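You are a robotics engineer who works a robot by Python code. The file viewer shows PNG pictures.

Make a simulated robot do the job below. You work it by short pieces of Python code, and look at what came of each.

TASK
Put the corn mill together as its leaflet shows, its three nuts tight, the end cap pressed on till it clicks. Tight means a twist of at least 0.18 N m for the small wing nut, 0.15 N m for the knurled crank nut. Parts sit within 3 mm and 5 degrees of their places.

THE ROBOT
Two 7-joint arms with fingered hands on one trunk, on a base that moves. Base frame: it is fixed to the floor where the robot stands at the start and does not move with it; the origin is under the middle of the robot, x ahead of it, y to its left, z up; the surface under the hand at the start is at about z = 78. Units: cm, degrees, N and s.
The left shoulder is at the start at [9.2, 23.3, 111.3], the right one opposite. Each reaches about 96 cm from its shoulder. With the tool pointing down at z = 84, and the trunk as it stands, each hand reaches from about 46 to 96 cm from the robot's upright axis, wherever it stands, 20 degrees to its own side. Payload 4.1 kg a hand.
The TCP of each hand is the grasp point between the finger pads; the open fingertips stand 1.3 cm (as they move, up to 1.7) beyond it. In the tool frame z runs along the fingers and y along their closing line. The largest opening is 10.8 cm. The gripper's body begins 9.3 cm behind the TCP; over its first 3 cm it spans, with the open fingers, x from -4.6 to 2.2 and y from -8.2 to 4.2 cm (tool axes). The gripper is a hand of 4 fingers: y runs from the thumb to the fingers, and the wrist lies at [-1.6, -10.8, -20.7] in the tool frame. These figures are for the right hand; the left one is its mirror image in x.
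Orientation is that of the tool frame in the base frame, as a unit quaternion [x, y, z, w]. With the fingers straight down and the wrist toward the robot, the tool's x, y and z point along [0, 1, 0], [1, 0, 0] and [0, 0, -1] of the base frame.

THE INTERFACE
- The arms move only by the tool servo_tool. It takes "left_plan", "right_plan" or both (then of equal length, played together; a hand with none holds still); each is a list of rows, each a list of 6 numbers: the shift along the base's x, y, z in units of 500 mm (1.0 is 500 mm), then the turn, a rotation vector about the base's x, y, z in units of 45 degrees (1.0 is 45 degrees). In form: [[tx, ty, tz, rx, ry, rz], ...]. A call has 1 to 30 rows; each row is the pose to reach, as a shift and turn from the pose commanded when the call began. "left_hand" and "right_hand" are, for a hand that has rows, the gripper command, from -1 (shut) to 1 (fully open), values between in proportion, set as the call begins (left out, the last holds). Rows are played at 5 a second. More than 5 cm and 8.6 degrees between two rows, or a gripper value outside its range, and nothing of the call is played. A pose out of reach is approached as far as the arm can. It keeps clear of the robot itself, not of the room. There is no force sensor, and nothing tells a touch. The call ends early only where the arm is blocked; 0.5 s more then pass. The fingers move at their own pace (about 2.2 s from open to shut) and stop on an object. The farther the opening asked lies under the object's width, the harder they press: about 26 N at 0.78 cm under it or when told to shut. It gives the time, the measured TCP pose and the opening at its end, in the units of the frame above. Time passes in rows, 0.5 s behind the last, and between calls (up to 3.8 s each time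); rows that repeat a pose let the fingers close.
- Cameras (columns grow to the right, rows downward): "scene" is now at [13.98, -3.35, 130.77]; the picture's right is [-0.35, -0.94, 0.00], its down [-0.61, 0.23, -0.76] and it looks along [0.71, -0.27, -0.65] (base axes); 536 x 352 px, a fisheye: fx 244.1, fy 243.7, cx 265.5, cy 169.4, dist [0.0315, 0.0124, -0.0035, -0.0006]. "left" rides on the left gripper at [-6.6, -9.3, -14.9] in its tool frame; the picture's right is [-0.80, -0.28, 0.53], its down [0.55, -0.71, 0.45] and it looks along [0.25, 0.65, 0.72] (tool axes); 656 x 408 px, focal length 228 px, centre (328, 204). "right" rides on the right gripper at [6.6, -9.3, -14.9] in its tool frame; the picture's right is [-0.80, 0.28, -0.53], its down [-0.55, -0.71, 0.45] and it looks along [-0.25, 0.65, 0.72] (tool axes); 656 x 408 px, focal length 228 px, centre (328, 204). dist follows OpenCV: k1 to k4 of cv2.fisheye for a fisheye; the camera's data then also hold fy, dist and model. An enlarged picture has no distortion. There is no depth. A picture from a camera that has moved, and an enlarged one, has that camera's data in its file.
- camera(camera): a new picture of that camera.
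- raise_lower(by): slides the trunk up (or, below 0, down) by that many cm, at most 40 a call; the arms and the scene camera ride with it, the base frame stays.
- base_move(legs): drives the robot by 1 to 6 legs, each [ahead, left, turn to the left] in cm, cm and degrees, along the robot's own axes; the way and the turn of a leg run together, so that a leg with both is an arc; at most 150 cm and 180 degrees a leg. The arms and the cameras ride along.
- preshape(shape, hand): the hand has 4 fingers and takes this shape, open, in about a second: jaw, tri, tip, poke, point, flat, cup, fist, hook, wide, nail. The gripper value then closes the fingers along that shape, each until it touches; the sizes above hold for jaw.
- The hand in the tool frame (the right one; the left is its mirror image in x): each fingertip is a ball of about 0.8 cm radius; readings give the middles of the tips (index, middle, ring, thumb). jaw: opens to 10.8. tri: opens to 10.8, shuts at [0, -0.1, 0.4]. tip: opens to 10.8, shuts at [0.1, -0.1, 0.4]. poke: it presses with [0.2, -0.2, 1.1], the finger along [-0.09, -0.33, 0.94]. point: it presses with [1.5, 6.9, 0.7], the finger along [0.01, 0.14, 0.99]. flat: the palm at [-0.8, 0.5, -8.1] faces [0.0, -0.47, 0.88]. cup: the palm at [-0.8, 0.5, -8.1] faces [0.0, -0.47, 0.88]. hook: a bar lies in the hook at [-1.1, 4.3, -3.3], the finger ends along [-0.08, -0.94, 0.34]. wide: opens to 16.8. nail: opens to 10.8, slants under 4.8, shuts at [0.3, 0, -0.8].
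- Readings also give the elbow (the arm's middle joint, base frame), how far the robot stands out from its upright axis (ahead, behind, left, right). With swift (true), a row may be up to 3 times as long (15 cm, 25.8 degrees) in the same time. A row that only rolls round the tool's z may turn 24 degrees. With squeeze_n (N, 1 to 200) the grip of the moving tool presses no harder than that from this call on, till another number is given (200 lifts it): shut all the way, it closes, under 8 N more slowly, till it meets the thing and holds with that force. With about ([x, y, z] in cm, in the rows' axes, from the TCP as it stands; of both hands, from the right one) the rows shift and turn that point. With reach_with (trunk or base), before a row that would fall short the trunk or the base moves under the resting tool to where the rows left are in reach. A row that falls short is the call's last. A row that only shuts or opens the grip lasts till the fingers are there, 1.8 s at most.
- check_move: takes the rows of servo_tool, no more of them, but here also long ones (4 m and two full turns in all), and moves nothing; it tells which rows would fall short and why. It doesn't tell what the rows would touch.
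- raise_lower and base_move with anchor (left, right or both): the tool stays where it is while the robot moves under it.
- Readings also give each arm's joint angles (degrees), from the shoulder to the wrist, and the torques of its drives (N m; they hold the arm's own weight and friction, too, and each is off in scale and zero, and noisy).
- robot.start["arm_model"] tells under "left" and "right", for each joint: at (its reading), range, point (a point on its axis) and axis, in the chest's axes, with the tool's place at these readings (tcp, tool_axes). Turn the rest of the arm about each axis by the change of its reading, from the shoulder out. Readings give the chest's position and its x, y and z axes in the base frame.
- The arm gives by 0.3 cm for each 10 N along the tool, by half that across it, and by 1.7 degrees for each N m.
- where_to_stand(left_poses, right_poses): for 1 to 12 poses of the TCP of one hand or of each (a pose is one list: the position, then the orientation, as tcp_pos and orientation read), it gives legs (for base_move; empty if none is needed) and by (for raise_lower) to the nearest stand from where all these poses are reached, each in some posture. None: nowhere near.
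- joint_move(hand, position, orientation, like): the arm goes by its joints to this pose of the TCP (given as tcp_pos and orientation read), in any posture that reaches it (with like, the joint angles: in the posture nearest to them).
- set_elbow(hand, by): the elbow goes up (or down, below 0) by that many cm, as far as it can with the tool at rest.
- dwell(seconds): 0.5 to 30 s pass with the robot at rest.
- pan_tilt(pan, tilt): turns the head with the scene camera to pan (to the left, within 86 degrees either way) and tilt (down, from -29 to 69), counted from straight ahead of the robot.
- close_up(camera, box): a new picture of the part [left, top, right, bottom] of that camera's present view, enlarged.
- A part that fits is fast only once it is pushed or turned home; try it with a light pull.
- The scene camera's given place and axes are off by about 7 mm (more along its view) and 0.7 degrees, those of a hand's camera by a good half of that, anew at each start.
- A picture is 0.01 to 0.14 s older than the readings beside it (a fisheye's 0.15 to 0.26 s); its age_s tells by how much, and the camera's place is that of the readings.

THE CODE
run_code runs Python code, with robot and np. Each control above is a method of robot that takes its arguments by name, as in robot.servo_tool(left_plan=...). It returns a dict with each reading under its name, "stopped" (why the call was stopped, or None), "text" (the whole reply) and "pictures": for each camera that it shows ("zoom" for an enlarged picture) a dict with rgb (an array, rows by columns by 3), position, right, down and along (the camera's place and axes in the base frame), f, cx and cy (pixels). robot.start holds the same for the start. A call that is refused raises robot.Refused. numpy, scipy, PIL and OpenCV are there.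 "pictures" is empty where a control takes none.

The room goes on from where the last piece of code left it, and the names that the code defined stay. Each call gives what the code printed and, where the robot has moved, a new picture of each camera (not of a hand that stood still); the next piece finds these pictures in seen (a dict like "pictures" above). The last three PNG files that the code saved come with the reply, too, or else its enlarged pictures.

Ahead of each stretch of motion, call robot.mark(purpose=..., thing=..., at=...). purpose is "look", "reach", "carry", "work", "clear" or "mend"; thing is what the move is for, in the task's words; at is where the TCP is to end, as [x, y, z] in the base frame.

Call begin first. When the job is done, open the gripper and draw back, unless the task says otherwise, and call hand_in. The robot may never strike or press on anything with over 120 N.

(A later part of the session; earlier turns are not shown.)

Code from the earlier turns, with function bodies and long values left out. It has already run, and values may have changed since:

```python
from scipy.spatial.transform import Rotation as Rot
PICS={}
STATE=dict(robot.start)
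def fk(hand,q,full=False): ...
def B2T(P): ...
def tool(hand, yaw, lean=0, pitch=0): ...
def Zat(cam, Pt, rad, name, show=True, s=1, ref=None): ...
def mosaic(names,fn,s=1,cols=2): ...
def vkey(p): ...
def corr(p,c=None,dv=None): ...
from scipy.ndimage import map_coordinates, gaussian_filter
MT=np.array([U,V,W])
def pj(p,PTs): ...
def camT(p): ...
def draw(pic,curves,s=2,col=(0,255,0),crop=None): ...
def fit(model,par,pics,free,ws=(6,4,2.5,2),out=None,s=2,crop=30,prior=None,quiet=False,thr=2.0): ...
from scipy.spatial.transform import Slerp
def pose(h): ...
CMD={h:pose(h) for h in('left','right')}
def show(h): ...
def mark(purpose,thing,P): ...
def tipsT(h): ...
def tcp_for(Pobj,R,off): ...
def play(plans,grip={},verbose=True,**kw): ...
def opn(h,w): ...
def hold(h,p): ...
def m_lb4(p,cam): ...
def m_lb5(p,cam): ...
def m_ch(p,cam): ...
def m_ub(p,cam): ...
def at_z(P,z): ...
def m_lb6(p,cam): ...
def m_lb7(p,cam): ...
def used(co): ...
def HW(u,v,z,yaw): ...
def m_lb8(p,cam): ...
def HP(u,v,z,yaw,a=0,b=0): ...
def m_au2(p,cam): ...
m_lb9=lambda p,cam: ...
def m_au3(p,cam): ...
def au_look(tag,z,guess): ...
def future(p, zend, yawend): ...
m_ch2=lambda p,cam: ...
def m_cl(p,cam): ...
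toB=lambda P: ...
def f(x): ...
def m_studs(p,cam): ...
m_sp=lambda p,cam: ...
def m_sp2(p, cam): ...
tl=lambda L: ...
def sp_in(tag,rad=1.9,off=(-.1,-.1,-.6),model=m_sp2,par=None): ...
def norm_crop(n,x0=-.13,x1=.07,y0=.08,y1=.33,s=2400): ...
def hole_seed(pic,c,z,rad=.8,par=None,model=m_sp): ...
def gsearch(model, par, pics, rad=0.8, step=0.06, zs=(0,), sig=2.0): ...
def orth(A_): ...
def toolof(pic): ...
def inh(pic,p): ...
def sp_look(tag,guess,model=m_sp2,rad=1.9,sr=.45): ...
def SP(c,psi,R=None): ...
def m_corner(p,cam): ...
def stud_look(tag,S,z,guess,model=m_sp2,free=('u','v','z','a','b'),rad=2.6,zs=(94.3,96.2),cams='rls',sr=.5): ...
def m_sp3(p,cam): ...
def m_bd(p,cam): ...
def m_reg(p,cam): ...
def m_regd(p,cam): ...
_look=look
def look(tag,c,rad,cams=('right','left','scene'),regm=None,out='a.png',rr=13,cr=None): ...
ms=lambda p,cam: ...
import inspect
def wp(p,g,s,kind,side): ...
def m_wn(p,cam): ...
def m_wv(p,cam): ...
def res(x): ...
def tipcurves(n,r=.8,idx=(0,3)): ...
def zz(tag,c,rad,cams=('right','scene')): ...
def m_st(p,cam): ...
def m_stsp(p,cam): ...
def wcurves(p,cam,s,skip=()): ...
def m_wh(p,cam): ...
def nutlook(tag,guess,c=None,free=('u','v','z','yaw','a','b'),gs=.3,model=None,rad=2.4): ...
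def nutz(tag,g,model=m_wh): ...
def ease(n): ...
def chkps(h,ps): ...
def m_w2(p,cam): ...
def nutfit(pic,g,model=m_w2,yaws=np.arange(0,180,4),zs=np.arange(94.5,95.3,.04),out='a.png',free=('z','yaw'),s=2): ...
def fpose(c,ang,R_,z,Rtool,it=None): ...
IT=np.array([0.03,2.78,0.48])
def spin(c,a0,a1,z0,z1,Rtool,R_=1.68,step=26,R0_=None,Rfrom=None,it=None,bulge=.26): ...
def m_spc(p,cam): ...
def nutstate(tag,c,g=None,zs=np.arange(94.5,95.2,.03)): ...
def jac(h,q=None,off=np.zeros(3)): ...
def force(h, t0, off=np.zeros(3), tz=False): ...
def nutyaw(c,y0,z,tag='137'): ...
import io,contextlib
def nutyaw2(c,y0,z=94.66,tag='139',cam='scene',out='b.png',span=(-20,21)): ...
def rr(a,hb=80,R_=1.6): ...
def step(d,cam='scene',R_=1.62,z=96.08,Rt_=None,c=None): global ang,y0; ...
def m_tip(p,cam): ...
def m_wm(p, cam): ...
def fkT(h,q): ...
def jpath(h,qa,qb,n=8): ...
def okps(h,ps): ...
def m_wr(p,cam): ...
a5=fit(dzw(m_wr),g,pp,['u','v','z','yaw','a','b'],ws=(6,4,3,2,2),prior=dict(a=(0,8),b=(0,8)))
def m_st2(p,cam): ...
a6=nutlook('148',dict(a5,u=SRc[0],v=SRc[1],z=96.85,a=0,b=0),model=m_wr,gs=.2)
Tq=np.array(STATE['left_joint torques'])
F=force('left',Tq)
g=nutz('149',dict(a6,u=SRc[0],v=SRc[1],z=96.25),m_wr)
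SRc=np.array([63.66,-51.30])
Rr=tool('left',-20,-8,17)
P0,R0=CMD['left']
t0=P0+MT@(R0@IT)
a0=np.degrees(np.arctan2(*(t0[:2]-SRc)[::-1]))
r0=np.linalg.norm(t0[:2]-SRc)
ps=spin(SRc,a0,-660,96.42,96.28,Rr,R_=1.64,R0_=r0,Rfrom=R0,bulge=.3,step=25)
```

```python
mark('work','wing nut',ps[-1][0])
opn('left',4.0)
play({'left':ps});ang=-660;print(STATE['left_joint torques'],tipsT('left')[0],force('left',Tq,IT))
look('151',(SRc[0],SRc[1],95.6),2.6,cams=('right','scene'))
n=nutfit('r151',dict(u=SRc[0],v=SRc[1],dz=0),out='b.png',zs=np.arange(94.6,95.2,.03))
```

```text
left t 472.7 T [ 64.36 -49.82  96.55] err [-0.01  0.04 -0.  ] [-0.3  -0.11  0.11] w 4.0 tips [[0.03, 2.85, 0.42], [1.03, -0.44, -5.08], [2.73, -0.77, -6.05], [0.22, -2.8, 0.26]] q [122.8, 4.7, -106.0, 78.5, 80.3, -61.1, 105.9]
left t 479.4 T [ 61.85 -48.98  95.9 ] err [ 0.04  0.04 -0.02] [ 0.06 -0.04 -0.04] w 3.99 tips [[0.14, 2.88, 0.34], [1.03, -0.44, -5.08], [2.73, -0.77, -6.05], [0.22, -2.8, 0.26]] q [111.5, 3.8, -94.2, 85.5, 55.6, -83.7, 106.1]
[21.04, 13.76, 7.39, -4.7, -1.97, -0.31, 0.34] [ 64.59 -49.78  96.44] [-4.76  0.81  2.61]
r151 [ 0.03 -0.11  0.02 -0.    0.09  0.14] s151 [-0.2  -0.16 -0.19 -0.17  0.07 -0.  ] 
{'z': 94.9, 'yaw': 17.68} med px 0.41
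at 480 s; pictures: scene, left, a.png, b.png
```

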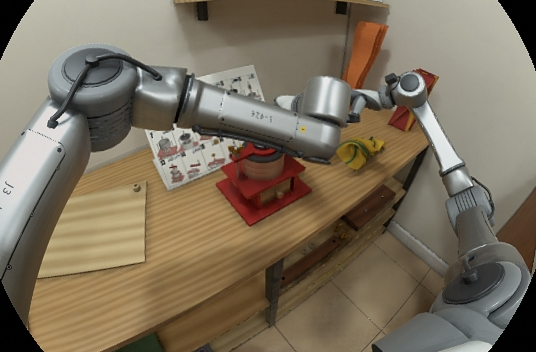

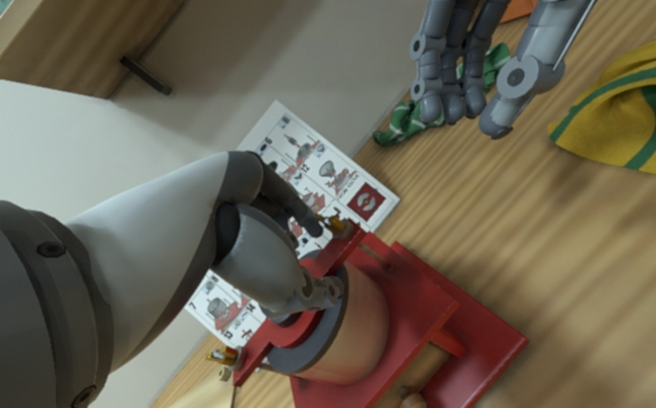

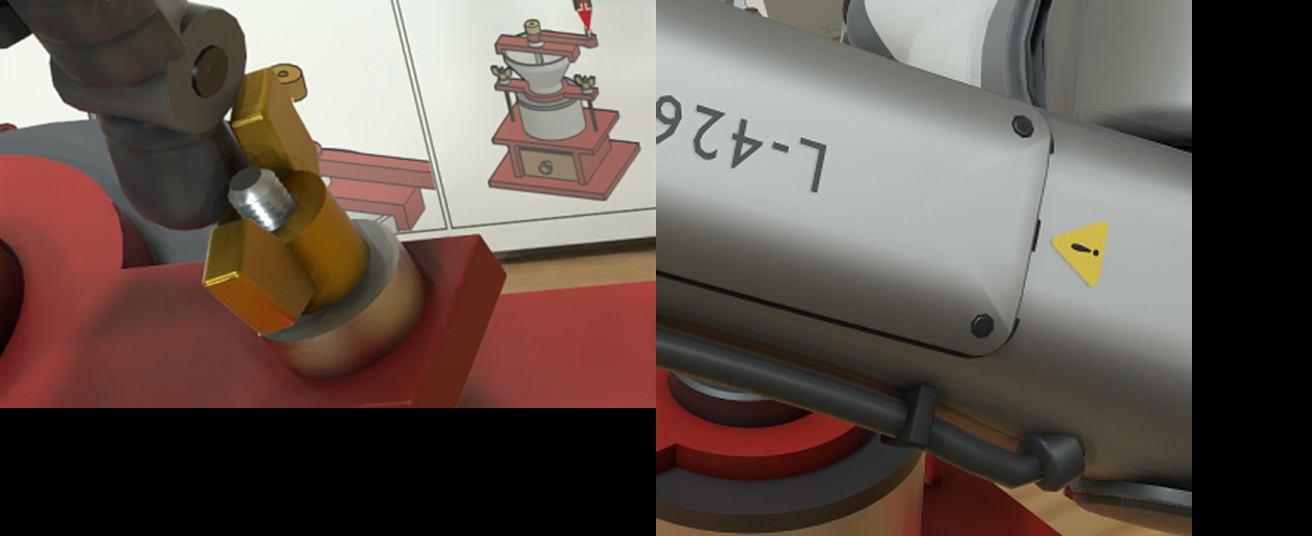

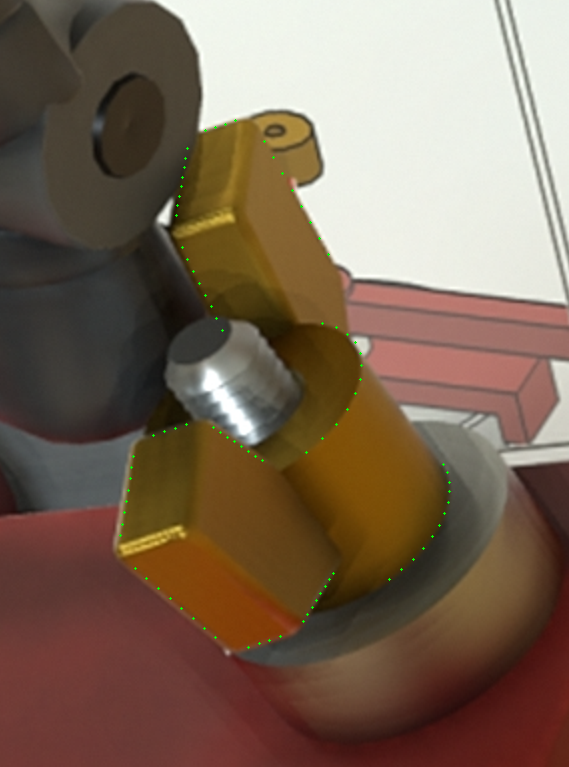

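```python
ps=spin(SRc,60,60-810,96.28,96.08,Rr,R_=1.62,bulge=.3,step=26)
play({'left':ps});ang=-30;T0=np.array(STATE['left_joint torques']);print(T0,tipsT('left')[0])
look('152',(SRc[0],SRc[1],95.5),2.6,cams=('right',))
n=nutfit('r152',dict(u=SRc[0],v=SRc[1],dz=0),out='b.png',zs=np.arange(94.5,94.9,.03));y0=n['yaw']
s_=fit(m_spc,dict(u=SRc[0],v=SRc[1]-.05,z=94.68),['r152'],['z','u','v'],ws=(5,3,2),prior=dict(u=(SRc[0],.03),v=(SRc[1]-.04,.03)))
t_=fit(m_tip,dict(u=SRc[0],v=SRc[1],z=96.66),['r152'],['z','u','v'],ws=(5,3,2),prior=dict(u=(SRc[0],.01),v=(SRc[1],.01)));print(t_['z']-n['z'])
```

```text
left t 487.3 T [ 62.35 -51.07  95.62] err [-0.06  0.17 -0.1 ] [ 0.06  0.13 -0.09] w 4.4 tips [[-0.03, 3.12, 0.31], [1.03, -0.44, -5.08], [2.73, -0.77, -6.05], [0.22, -2.8, 0.26]] q [111.3, 0.3, -94.3, 78.9, 56.0, -81.9, 103.5]
[21.43 13.19  7.65 -3.13 -1.7   0.2   0.33] [ 65.24 -52.12  96.23]
r152 [-0.   -0.12  0.01 -0.02  0.13  0.05] 
{'z': 94.7, 'yaw': 122.36} med px 0.54
{'z': 94.67, 'u': 63.64, 'v': -51.3} med px 0.69
{'z': 96.68, 'u': 63.66, 'v': -51.3} med px 0.26
1.9827154478623754
at 487 s; pictures: scene, left, a.png, b.png
```

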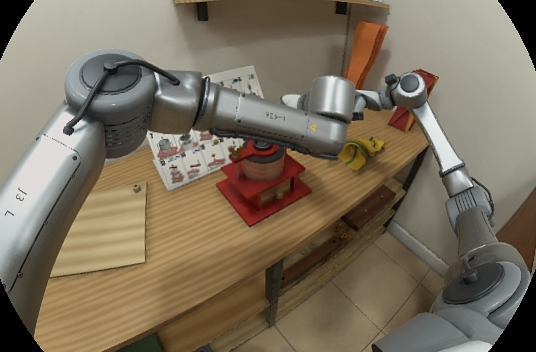

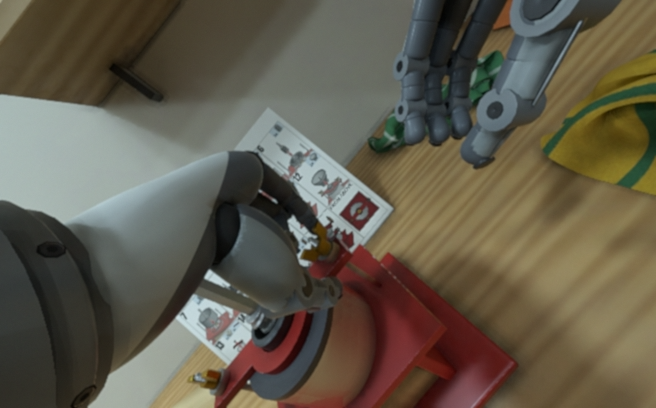

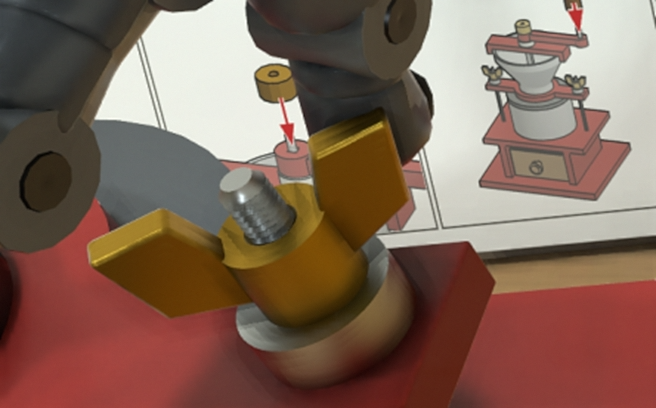

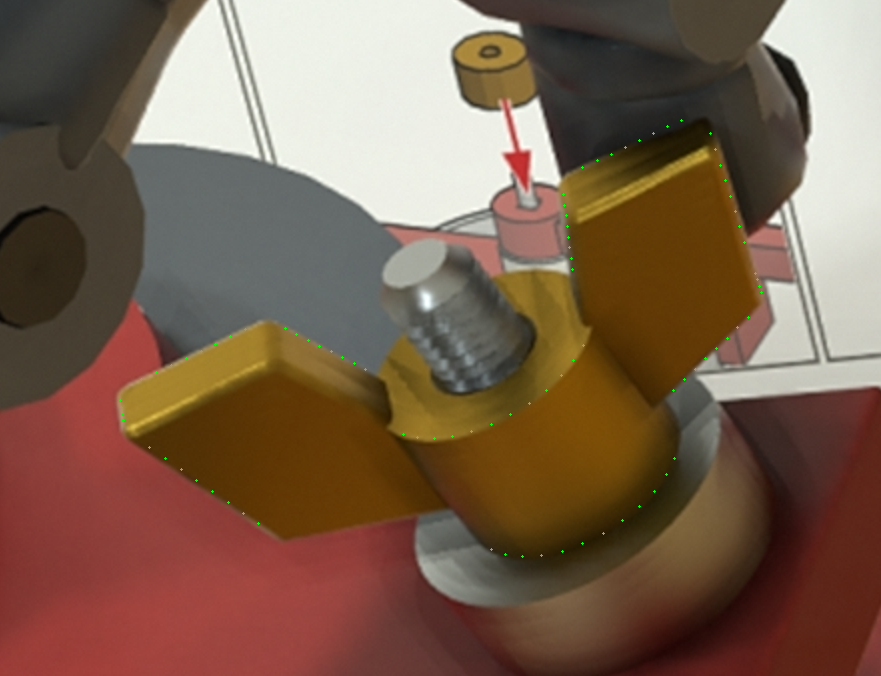

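```python
T0=np.array([21.04,13.76,7.39,-4.7,-1.97,-0.31,0.34]);print(force('left',T0,IT));y0=-57.6
def step(d,c,Rt_,cam='right',R_=1.62,z=96.06,span=None):
    global ang,y0
    y=MT@Rt_[:,1];hb=np.degrees(np.arctan2(y[1],y[0]))+180
    ps=[fpose(c,ang-d*t,rr(ang-d*t,hb,R_),z,Rt_) for t in(.5,1)]
    play({'left':ps},verbose=False);ang-=d;return rep(c,cam,(-d-22,7) if span is None else span)
def rep(c,cam='right',span=(-30,10)):
    global y0
    F=force('left',T0,IT);n=nutyaw2(c,y0,span=span,cam=cam,z=94.64);y0=n['yaw']
    tang=np.array([np.sin(np.radians(y0)),-np.cos(np.radians(y0)),0]);t=tipsT('left')[0][:2]-c
    print(ang,'yaw',round(y0,1),'uvz',round(n['u'],2),round(n['v'],2),round(n['z'],2),'sc',round(n['score'],1),'F',F,'Ft',round(F@tang,1),'lever',round(t@[np.cos(np.radians(y0)),np.sin(np.radians(y0))],2),'perp',round(-t@tang[:2],2),STATE['left_fingertips'][0],STATE['left_joint torques'])
    return F
for k in range(8):
    F=step(24,SRc,Rr)
    if np.linalg.norm(F[:2])>8.5: break
```

```text
[-2.33 -0.35 -0.61]
-54 yaw -95.5 uvz 63.66 -51.3 94.68 sc 2.7 F [-3.96  0.67 -0.27] Ft 4.0 lever 1.29 perp 1.06 [-0.02, 2.76, 0.52] [21.24, 12.66, 8.16, -2.96, -1.61, 0.25, 0.22]
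-78 yaw -114.5 uvz 63.66 -51.3 94.67 sc 3.2 F [-3.28  1.05 -0.44] Ft 3.4 lever 1.4 perp 0.96 [0.01, 2.8, 0.38] [21.34, 12.14, 7.77, -3.44, -1.49, -0.05, 0.29]
-102 yaw -132.3 uvz 63.66 -51.3 94.63 sc 3.0 F [-4.25  2.38 -1.01] Ft 4.7 lever 1.27 perp 0.89 [0.04, 2.84, 0.51] [20.32, 12.23, 8.19, -3.3, -1.17, -0.05, 0.18]
-126 yaw -161.1 uvz 63.66 -51.3 94.55 sc 1.9 F [-3.89  4.47 -0.36] Ft 5.5 lever 1.48 perp 0.87 [0.01, 2.7, 0.45] [20.65, 13.09, 7.53, -3.44, -1.06, -0.58, 0.16]
-150 yaw -182.6 uvz 63.66 -51.3 94.64 sc 1.9 F [ 0.48  5.01 -0.73] Ft 5.0 lever 2.29 perp 1.18 [-0.1, 2.22, 0.35] [19.75, 15.62, 6.59, -5.2, -1.11, -1.24, 0.18]
-174 yaw -179.1 uvz 63.66 -51.3 94.61 sc 2.0 F [ 3.19  5.31 -0.64] Ft 5.3 lever 2.58 perp 0.24 [-0.03, 2.38, 0.43] [19.59, 17.75, 5.52, -5.67, -1.3, -1.62, 0.18]
-198 yaw -171.4 uvz 63.66 -51.3 94.71 sc 2.3 F [-0.21 -0.1  -0.71] Ft -0.1 lever 1.26 perp -0.85 [0.17, 3.23, 0.54] [20.83, 13.81, 7.64, -4.75, -1.72, -0.15, 0.33]
-222 yaw -173.7 uvz 63.66 -51.3 94.72 sc 2.8 F [-1.3   2.07 -0.19] Ft 2.2 lever 1.25 perp -1.47 [0.04, 2.81, 0.55] [20.27, 14.27, 7.55, -4.13, -1.59, -0.45, 0.25]
at 494 s; pictures: scene, left, b.png
```

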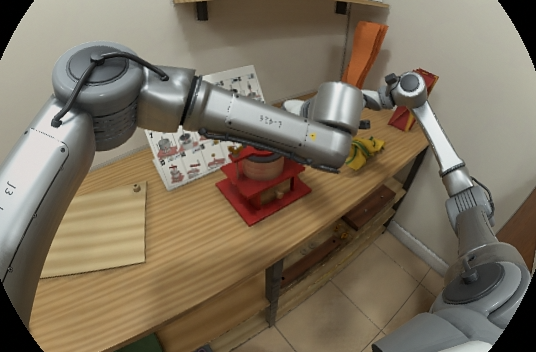

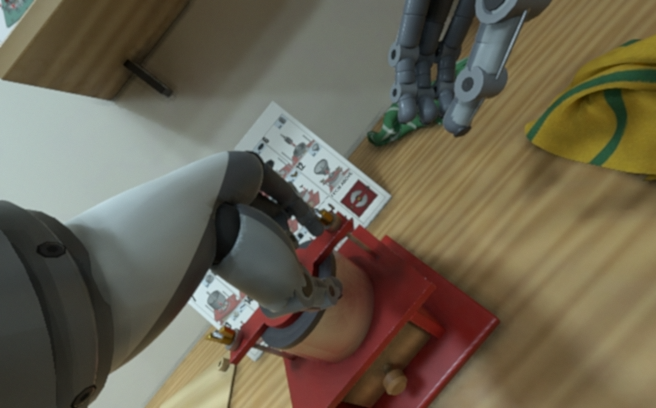

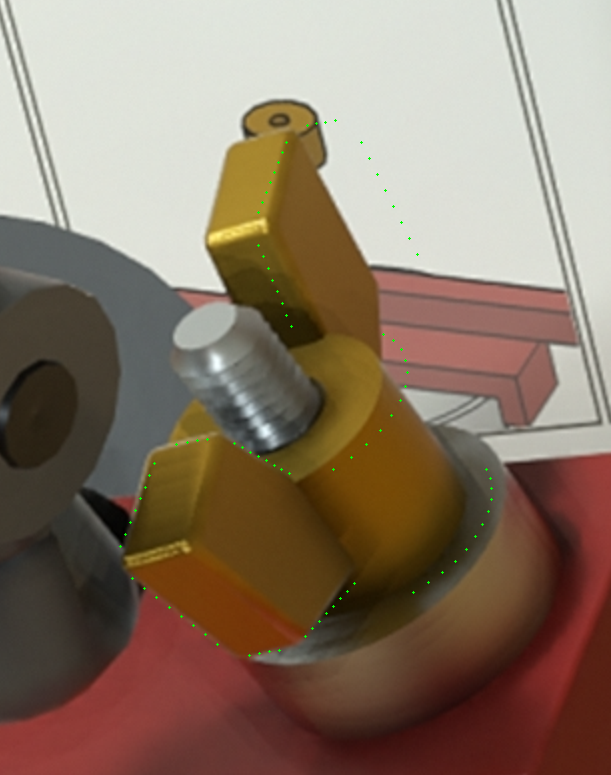

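```python
n=nutyaw2(SRc,18,span=(-12,13),cam='right',z=94.64,tag='153');print(n['yaw'],n['z'],n['score'])
t_=fit(m_tip,dict(u=SRc[0],v=SRc[1],z=96.66),['r153'],['z','u','v'],ws=(5,3,2),prior=dict(u=(SRc[0],.01),v=(SRc[1],.01)));print(t_['z']-n['z'])
for yw,le,pi in ((8,-6,0),(2,-6,0),(-4,-6,0),(8,-6,-8)):
    Rk=tool('left',yw,le,pi);ps=spin(SRc,138,62,96.06,96.0,Rk,R_=1.72,step=14,Rfrom=CMD['left'][1],bulge=.35);print(yw,pi,len(ps),okps('left',ps))
```

```text
6.277953091833297 94.72444106255196 2.857912394516771
{'z': 96.61, 'u': 63.67, 'v': -51.31} med px 0.51
1.8849665315064783
8 0 8 (True, 'every row is in reach')
2 0 8 (True, 'every row is in reach')
-4 0 8 (True, 'every row is in reach')
8 -8 8 (True, 'every row is in reach')
at 494 s; pictures: scene, b.png
```

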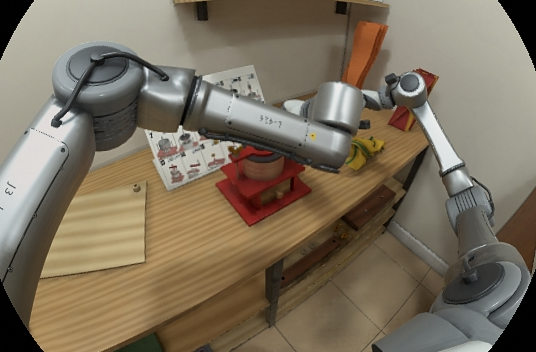

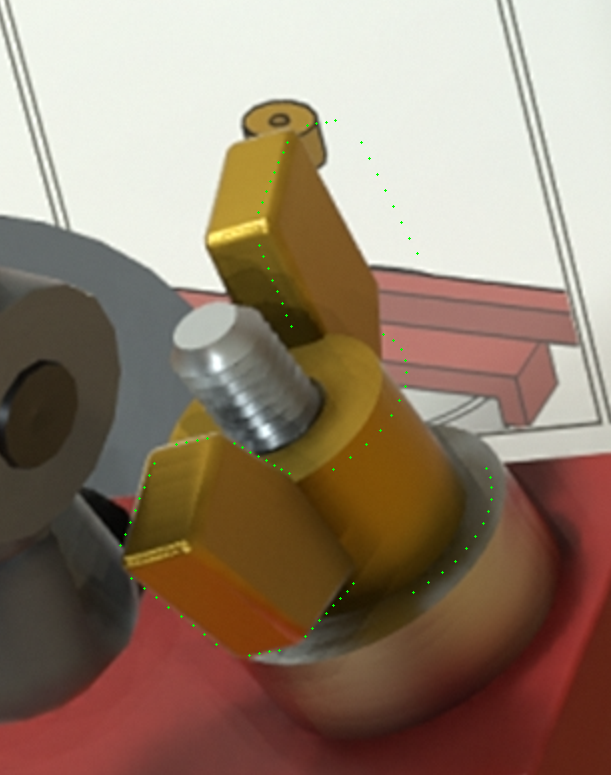

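```python
look('154',(SRc[0],SRc[1],95.5),2.6,cams=('right',))
mosaic(['r152','r154','r152m','r154m'],'a.png')
n=nutfit('r154',dict(u=SRc[0],v=SRc[1],dz=0),out='b.png',yaws=np.arange(0,40,2),zs=np.arange(94.5,94.8,.03))
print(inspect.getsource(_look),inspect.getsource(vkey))
```

```text
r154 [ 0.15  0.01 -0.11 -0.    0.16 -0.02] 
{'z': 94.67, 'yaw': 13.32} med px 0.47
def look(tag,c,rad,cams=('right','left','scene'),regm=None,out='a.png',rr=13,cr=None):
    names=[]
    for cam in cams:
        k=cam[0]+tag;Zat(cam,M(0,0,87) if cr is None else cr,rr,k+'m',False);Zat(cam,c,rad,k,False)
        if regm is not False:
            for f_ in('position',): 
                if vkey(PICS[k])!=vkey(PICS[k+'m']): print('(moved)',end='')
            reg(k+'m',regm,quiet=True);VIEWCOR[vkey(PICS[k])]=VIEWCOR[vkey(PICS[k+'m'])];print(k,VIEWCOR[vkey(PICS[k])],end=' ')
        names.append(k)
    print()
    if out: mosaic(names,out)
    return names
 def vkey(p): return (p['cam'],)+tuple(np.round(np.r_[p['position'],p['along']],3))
at 494 s; pictures: a.png, b.png
```

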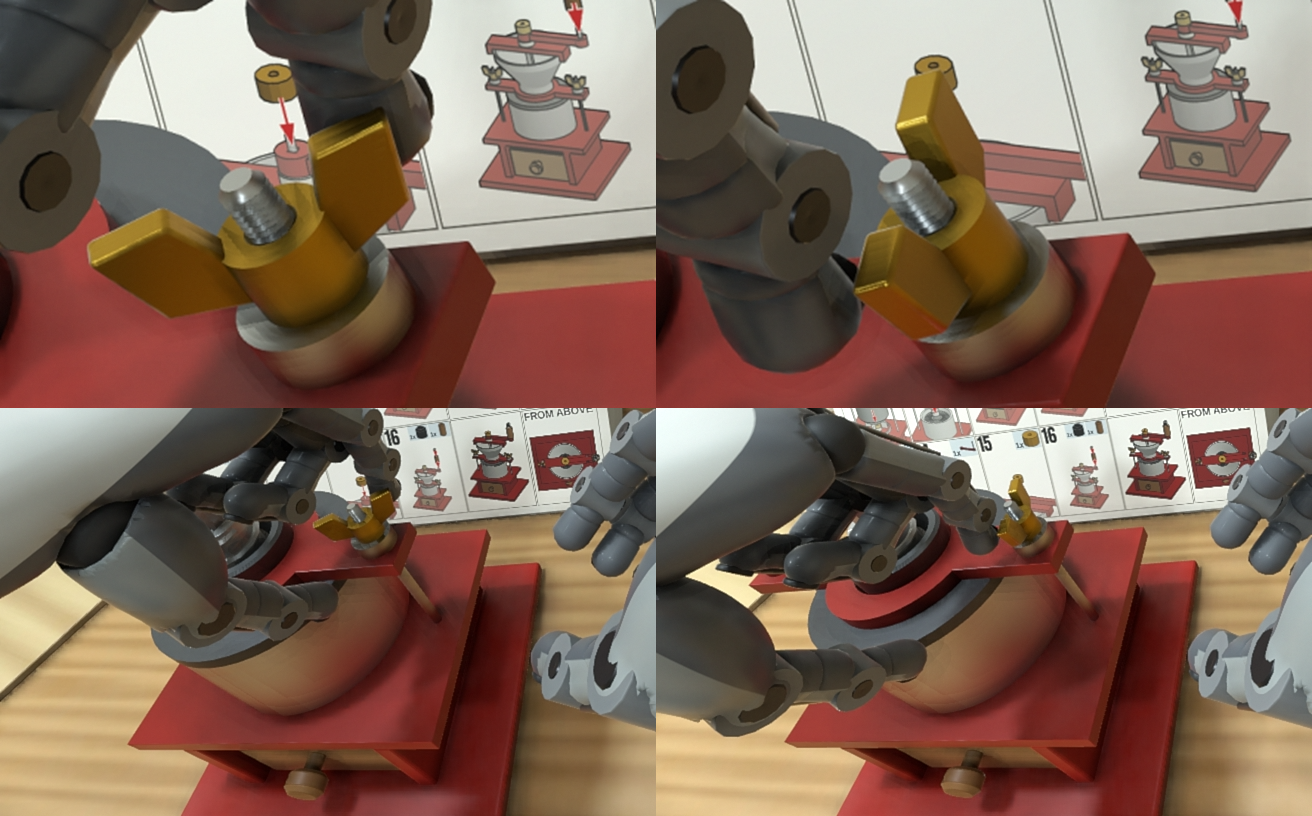

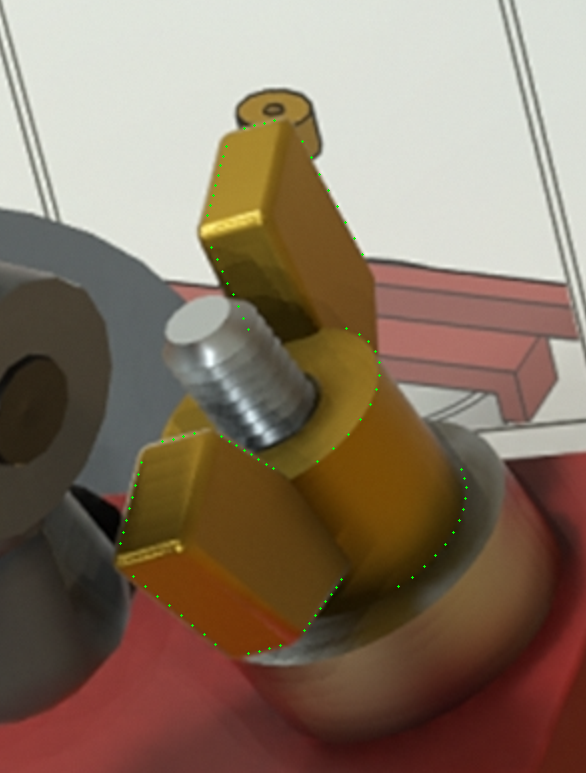

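```python
def yawfit(c,y0,z=94.65,cam='right',tag='155',span=(-24,9),out='b.png'):
    Zat(cam,(c[0],c[1],95.6),2.6,cam[0]+tag,False);pic=cam[0]+tag;best=None
    with contextlib.redirect_stdout(io.StringIO()):
        for y in y0+np.arange(*span,4):
            g=dict(u=c[0],v=c[1],z=z,yaw=y,a=0,b=0);g['ref']=dict(g)
            g=gsearch(m_w2,g,[pic],rad=.3,step=.05);g=fit(m_w2,g,[pic],['u','v','yaw'],ws=(4,2.5))
            p=corr(pic);im=p['rgb'].astype(float);cs=m_w2(g,camT(p));Q=pj(p,np.vstack(cs));N=np.vstack([np.gradient(pj(p,c_),axis=0) for c_ in cs]);N=np.stack([-N[:,1],N[:,0]],1);N/=np.linalg.norm(N,axis=1)[:,None]+1e-9
            sm=lambda X: np.stack([map_coordinates(im[...,k],[X[:,1]-.5,X[:,0]-.5],order=1,mode='nearest') for k in range(3)],-1)
            e=np.minimum(np.linalg.norm(sm(Q+1.5*N)-sm(Q-1.5*N),axis=1),30).mean()
            if best is None or e>best[0]: best=(e,g)
    g=best[1];g['score']=best[0]
    if out: draw(pic,m_w2(g,camT(corr(pic))),2 if cam!='scene' else 6,crop=150).save(out)
    return g
n=yawfit(SRc,14,span=(-6,7));y0=n['yaw'];print(n['u'],n['v'],y0,n['score'])
Rk=tool('left',4,-6,0)
def wingpose(c,y,lever,perp,z,Rk):
    e=np.array([np.cos(np.radians(y)),np.sin(np.radians(y))]);nrm=np.array([-e[1],e[0]]);X=c+lever*e+perp*nrm
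    return tcp_for([X[0],X[1],z],Rk,IT),Rk
ps=spin(SRc,138,68,96.06,96.0,Rk,R_=1.76,step=14,Rfrom=CMD['left'][1],bulge=.35)+[wingpose(SRc,y0,1.32,1.2,95.98,Rk)]
mark('work','wing nut',ps[-1][0]);play({'left':ps});T0=np.array(STATE['left_joint torques']);print(T0)
def pushrep(c,cam='right'):
    global y0
    F=force('left',T0,IT);n=yawfit(c,y0,cam=cam,span=(-14,5));y0=n['yaw']
    e=np.array([np.cos(np.radians(y0)),np.sin(np.radians(y0))]);nrm=np.array([-e[1],e[0]]);t=tipsT('left')[0][:2]-c
    print('yaw',round(y0,1),'uv',round(n['u'],2),round(n['v'],2),'sc',round(n['score'],1),'F',F,'Fn',round(-F[:2]@nrm,1),'lever',round(t@e,2),'perp',round(t@nrm,2),'err',(pose('left')[0]-CMD['left'][0]).round(2),STATE['left_fingertips'][0],STATE['left_joint torques'])
    return -F[:2]@nrm
pushrep(SRc);yb=y0
for perp in (.85,.55):
    play({'left':[wingpose(SRc,yb,1.32,perp+.15,95.98,Rk),wingpose(SRc,yb,1.32,perp,95.98,Rk)]},verbose=False)
    if pushrep(SRc)>14: break
```

```text
63.66391298896099 -51.28709875596402 13.24646486578933 25.49506058489798
left t 496.5 T [ 61.72 -50.04  96.42] err [-0.19  0.06 -0.03] [-0.18 -0.01 -0.25] w 4.02 tips [[0.02, 2.82, 0.38], [1.03, -0.44, -5.08], [2.73, -0.77, -6.05], [0.22, -2.8, 0.26]] q [113.9, -7.2, -88.2, 56.6, 79.7, -91.3, 102.4]
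[21.85 15.41  5.6  -4.54 -1.81 -0.05  0.28]
yaw 12.9 uv 63.7 -51.07 sc 23.6 F [0. 0. 0.] Fn 0.0 lever 1.18 perp 1.27 err [-0.19  0.06 -0.03] [0.02, 2.82, 0.38] [21.85, 15.41, 5.6, -4.54, -1.81, -0.05, 0.28]
yaw 12.4 uv 63.71 -51.08 sc 23.0 F [ 0.4  -2.87 -0.32] Fn 2.9 lever 1.08 perp 1.06 err [-0.14  0.09  0.01] [0.1, 2.65, 0.35] [22.38, 15.0, 5.83, -4.41, -1.97, 0.73, 0.3]
yaw 3.4 uv 63.7 -51.08 sc 22.2 F [ 2.3  -5.77 -0.67] Fn 5.9 lever 1.13 perp 0.9 err [ 0.02  0.22 -0.  ] [-0.05, 2.67, 0.35] [22.67, 14.39, 5.6, -4.62, -2.42, 1.33, 0.41]
at 498 s; pictures: scene, left, b.png
```

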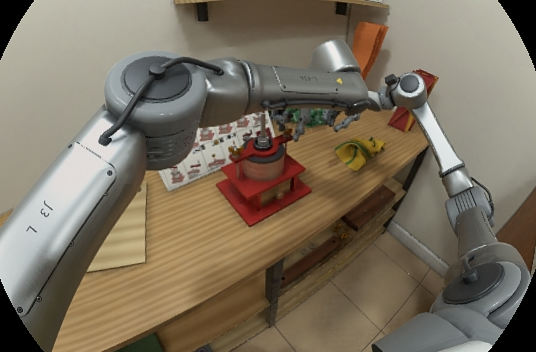

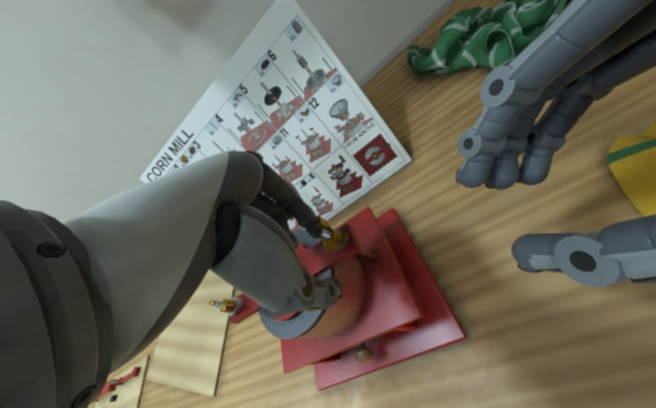

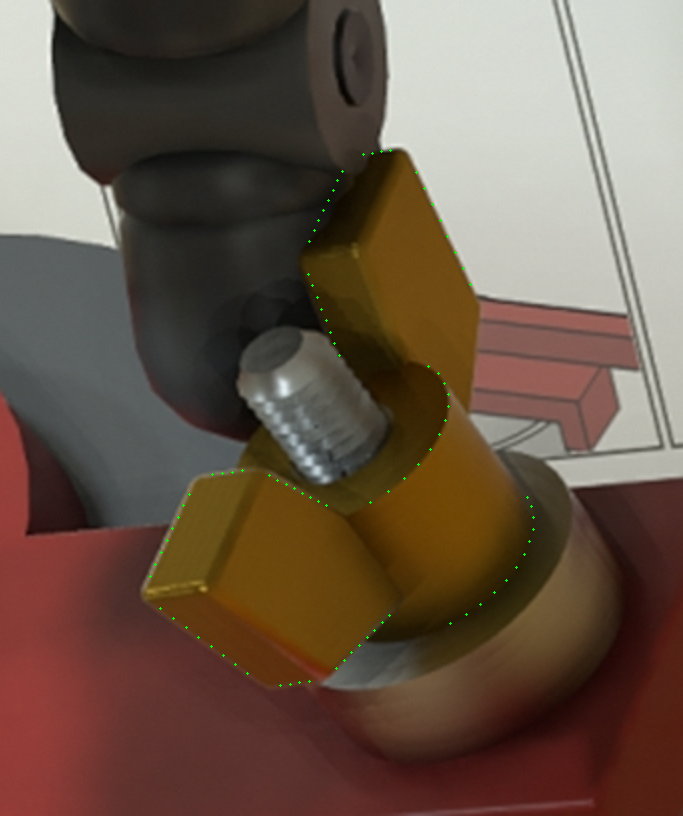

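```python
def towards(h,tgt,n=2):
    P0,R0=CMD[h];sl=Slerp([0,1],Rot.from_matrix([R0,tgt[1]]));n=max(n,int(np.ceil(np.degrees(Rot.from_matrix(tgt[1]@R0.T).magnitude())/7)))
    return [(P0+(tgt[0]-P0)*t,sl(t).as_matrix()) for t in np.arange(1,n+1)/n]
for perp in (.35,.25,.15,.05):
    play({'left':towards('left',wingpose(SRc,y0,1.48,perp,95.98,Rk))},verbose=False)
    if pushrep(SRc)>15: break
```

```text
yaw -6.9 uv 63.7 -51.08 sc 22.2 F [ 1.73 -5.96 -0.81] Fn 5.7 lever 1.51 perp 0.95 err [ 0.08  0.35 -0.12] [-0.01, 2.86, 0.37] [22.12, 14.37, 5.51, -3.21, -2.38, 1.45, 0.37]
yaw -14.9 uv 63.71 -51.05 sc 22.7 F [ 0.28 -9.11  0.2 ] Fn 8.7 lever 1.28 perp 0.76 err [-0.02  0.29 -0.16] [0.06, 2.74, 0.44] [22.73, 12.37, 5.62, -1.29, -2.39, 2.13, 0.47]
yaw -15.0 uv 63.71 -51.07 sc 22.5 F [-1.   -8.89  0.7 ] Fn 8.8 lever 1.34 perp 0.77 err [ 0.02  0.62 -0.21] [0.03, 2.79, 0.35] [23.13, 12.2, 6.08, -1.21, -2.23, 2.15, 0.41]
yaw -16.8 uv 63.68 -51.16 sc 22.5 F [-2.21 -9.39 -0.23] Fn 9.6 lever 1.33 perp 0.84 err [ 0.08  0.72 -0.14] [0.04, 2.78, 0.5] [23.31, 10.84, 5.81, -0.9, -1.82, 2.36, 0.37]
at 502 s; pictures: scene, left, b.png
```

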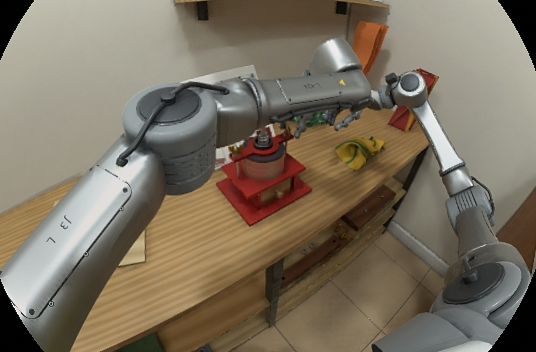

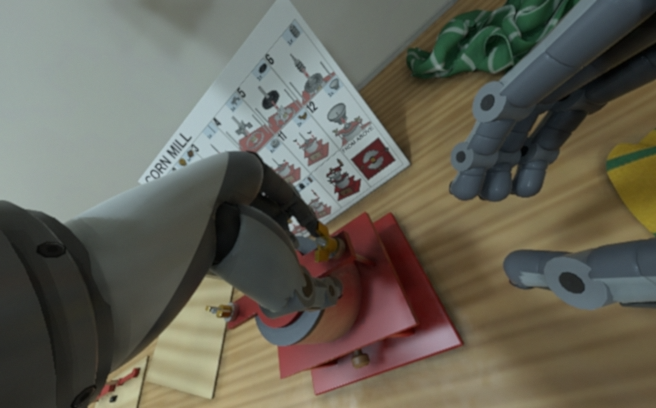

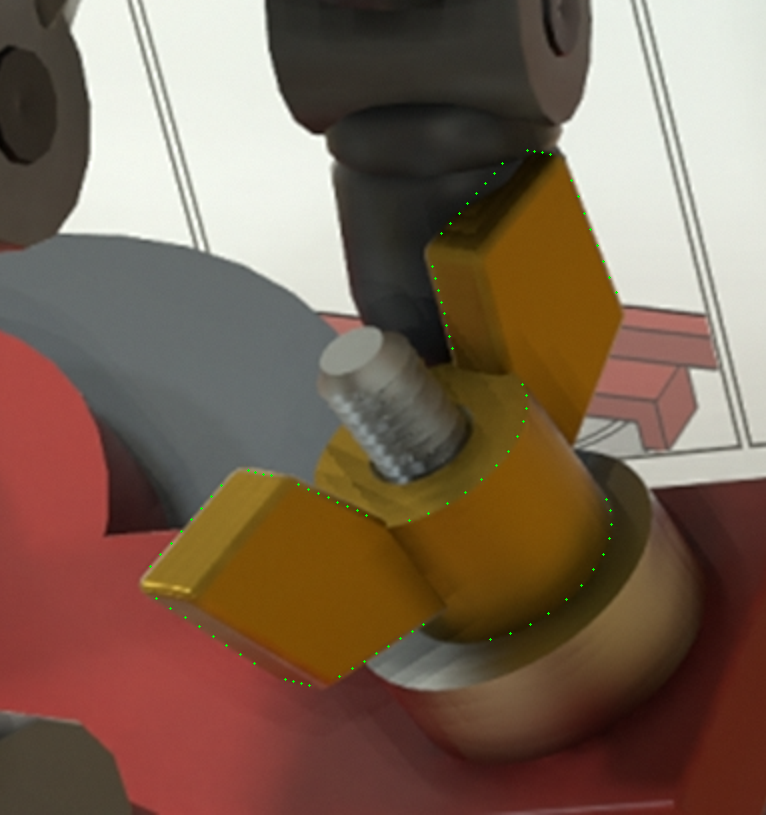

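```python
show('left');print(STATE['text'][:1500] if 'text' in STATE else '')
print(jac('left',off=IT).round(2))
look('156',(SRc[0],SRc[1],95.5),2.6,cams=('right','scene'))
mosaic(['r154m','r156m','r156','s156m'],'a.png')
```

```text
left t 501.6 T [ 62.41 -51.19  96.31] err [ 0.08  0.72 -0.14] [0.3  0.06 0.48] w 3.75 tips [[0.04, 2.78, 0.5], [1.03, -0.44, -5.08], [2.73, -0.77, -6.05], [0.22, -2.8, 0.26]] q [108.4, -13.0, -77.2, 45.6, 66.5, -96.9, 95.3]
clock: 501.6
left_tcp_pos: [39.31, -70.5, 96.31]
left_orientation: [0.803, 0.594, 0.044, -0.033]
left_width: 3.75
left_shape: tip
left_fingertips: [[0.04, 2.78, 0.5], [1.03, -0.44, -5.08], [2.73, -0.77, -6.05], [0.22, -2.8, 0.26]]
left_joint angles: [108.4, -13.0, -77.2, 45.6, 66.5, -96.9, 95.3]
left_joint torques: [23.31, 10.84, 5.81, -0.9, -1.82, 2.36, 0.37]
left_elbow: [35.41, -34.03, 115.12]
right_tcp_pos: [31.27, -79.71, 96.98]
right_orientation: [0.81, 0.437, 0.344, -0.185]
right_width: 3.18
right_shape: jaw
right_fingertips: [[0.84, 2.28, 0.41], [-1.05, 2.33, 0.42], [-2.65, 2.29, -0.02], [-0.07, -2.33, 0.28]]
right_joint angles: [26.9, 60.3, 6.0, 78.3, -81.8, 76.8, -168.3]
right_joint torques: [12.02, 18.6, 3.85, 2.7, 1.16, -0.99, 0.08]
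right_elbow: [-9.85, -69.18, 94.43]
left joints allow a turn about the tool's z of: [110.0, 0.0]
trunk travel left (down, up): [-59.5, 34.5]
robot x, y, heading: [5.08, -9.99, -36.3]
stands out: [69.2, 28.9, 32.2, 67.5]
chest position: [4.94, -10.51, 108.56]
chest axes: [[0.8049, -0.5934, -0.0036], [0.5934, 0.8049, 0.002], [0.0017, -0.0037, 1.0]]
head pan, tilt: [-20.5, 40.1]
[[-0.06  0.6  -0.18 -0.32 -0.17 -0.01  0.01]
 [-0.17  0.33 -0.14 -0.15  0.02 -0.25 -0.02]
 [ 0.56  0.32  0.09 -0.08 -0.19 -0.03  0.01]
 [-0.25 -0.38 -0.65  0.22  0.07 -0.8  -0.59]
 [-0.92 -0.19  0.75  0.05  1.    0.09 -0.13]
 [-0.3   0.91 -0.11 -0.97  0.06 -0.59  0.79]]
r156 [ 0.04 -0.04 -0.09 -0.09  0.2  -0.01] s156 [-0.31 -0.18 -0.07 -0.19  0.16 -0.06]
at 502 s; pictures: a.png
```

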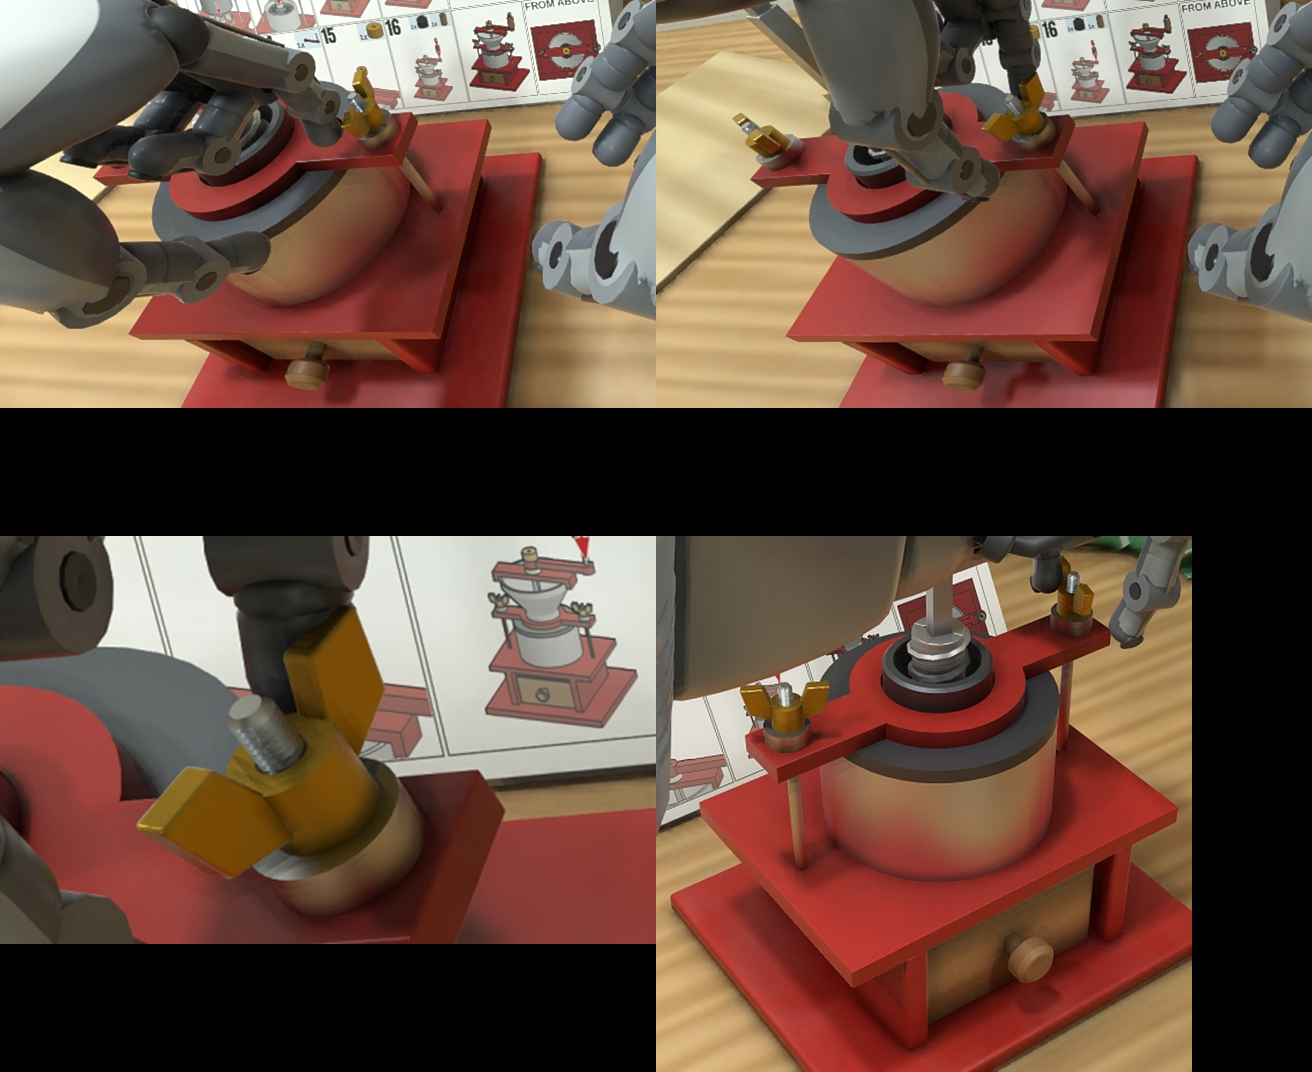

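```python
HIST=[]
def pushstep(c,perp,lever,Rk,z=95.98,cam='right'):
    play({'left':towards('left',wingpose(c,y0,lever,perp,z,Rk))},verbose=False);f=pushrep(c,cam);HIST.append((y0,dict(STATE)));print('   q',STATE['left_joint angles']);return f
pushstep(SRc,.35,1.45,tool('left',-18,-8,0))
pushstep(SRc,.25,1.45,tool('left',-24,-8,0))
```

```text
yaw -19.9 uv 63.68 -51.16 sc 22.9 F [-5.68 -3.71  1.84] Fn 5.4 lever 1.62 perp 0.88 err [ 0.29  0.39 -0.03] [0.0, 2.83, 0.38] [23.09, 11.41, 8.7, -2.65, -1.6, 1.16, 0.37]
   q [112.0, -0.4, -88.1, 67.6, 73.9, -81.6, 88.3]
yaw -21.0 uv 63.64 -51.2 sc 22.2 F [-6.98 -4.87  1.49] Fn 7.1 lever 1.4 perp 1.06 err [ 0.29  0.68 -0.1 ] [0.04, 2.71, 0.48] [23.21, 10.36, 9.18, -2.04, -1.48, 1.73, 0.35]
   q [111.1, 2.0, -87.8, 71.2, 72.3, -78.6, 84.8]
at 504 s; pictures: scene, left, b.png
```

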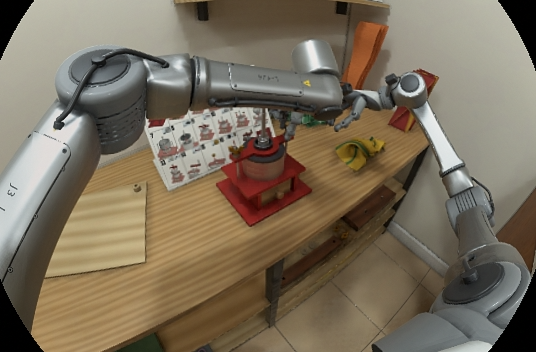

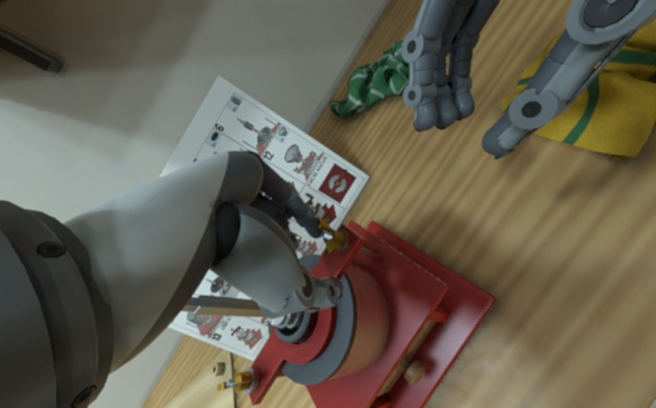

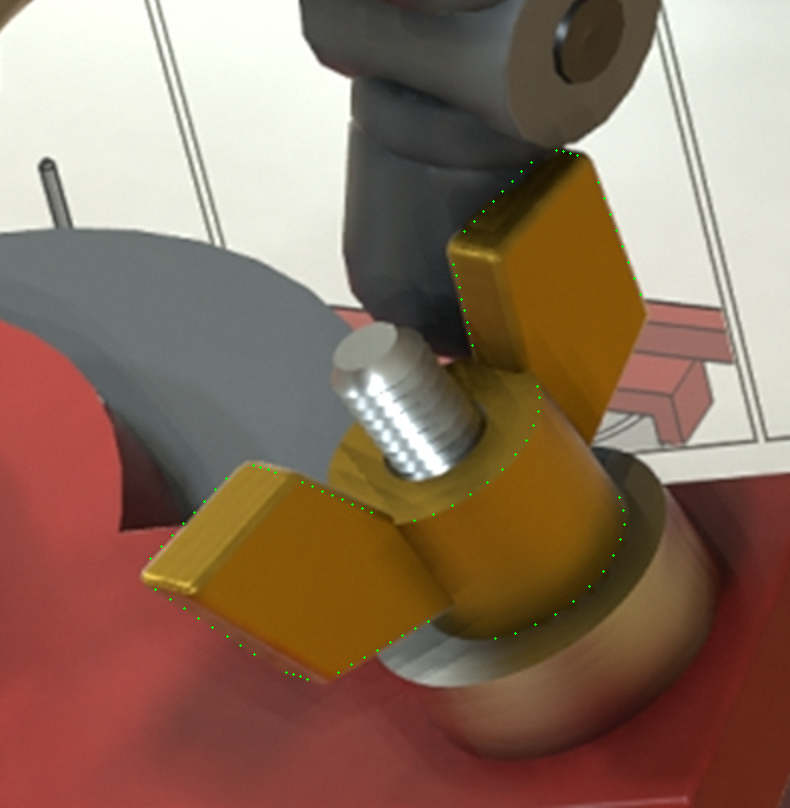

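```python
def fkS(S,h='left'):
    CA=np.array(S['chest axes']).T;p,r=fk(h,np.array(S[h+'_joint angles']));return B2T(np.array(S['chest position'])+CA@p),CA@r
for nm in ('r150','r151','r152','r154','r156','r155'):
    S=PICS[nm]['state'];P,R=fkS(S);Pm=B2T(S['left_tcp_pos']);Rm=Rot.from_quat(S['left_orientation']).as_matrix()
    print(nm,S['clock'],'meas-fk',(Pm-P).round(2),np.degrees(Rot.from_matrix(MT@Rm@R.T@MT.T).as_rotvec()).round(2),S['chest position'],S['chest axes'][2],S['left_joint torques'],S['right_tcp_pos'])
show('left')
```

```text
r150 470.6 meas-fk [ 0.31 -0.1  -0.45] [-0.02  0.17 -0.14] [4.87, -10.67, 108.97] [0.0014, -0.0045, 1.0] [21.14, 15.6, 5.48, -6.26, -1.36, 0.01, 0.27] [30.99, -79.88, 96.97]
r151 479.4 meas-fk [ 0.23 -0.34 -0.26] [0.16 0.06 0.05] [4.99, -10.53, 108.67] [0.0012, -0.0045, 1.0] [21.04, 13.76, 7.39, -4.7, -1.97, -0.31, 0.34] [31.01, -79.89, 96.96]
r152 487.3 meas-fk [ 0.2  -0.11 -0.16] [0.13 0.2  0.06] [4.99, -10.69, 108.67] [0.0016, -0.0048, 1.0] [21.43, 13.19, 7.65, -3.13, -1.7, 0.2, 0.33] [31.01, -79.89, 96.96]
r154 494.4 meas-fk [ 0.3  -0.16 -0.19] [ 0.19  0.28 -0.04] [4.94, -10.67, 108.65] [0.0014, -0.0048, 1.0] [20.27, 14.27, 7.55, -4.13, -1.59, -0.45, 0.25] [31.25, -79.76, 96.96]
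r156 501.6 meas-fk [ 0.19 -0.19 -0.39] [ 0.33  0.16 -0.05] [4.94, -10.51, 108.56] [0.0017, -0.0037, 1.0] [23.31, 10.84, 5.81, -0.9, -1.82, 2.36, 0.37] [31.27, -79.71, 96.98]
r155 503.8 meas-fk [ 0.31 -0.16 -0.32] [-0.01  0.19  0.08] [5.0, -10.59, 108.77] [0.0024, -0.0042, 1.0] [23.21, 10.36, 9.18, -2.04, -1.48, 1.73, 0.35] [31.16, -79.8, 97.03]
left t 503.8 T [ 62.82 -49.84  96.35] err [ 0.29  0.68 -0.1 ] [ 0.07 -0.03  0.55] w 4.05 tips [[0.04, 2.71, 0.48], [1.03, -0.44, -5.08], [2.73, -0.77, -6.05], [0.22, -2.8, 0.26]] q [111.1, 2.0, -87.8, 71.2, 72.3, -78.6, 84.8]
at 504 s; pictures: none, as the robot has not moved
```

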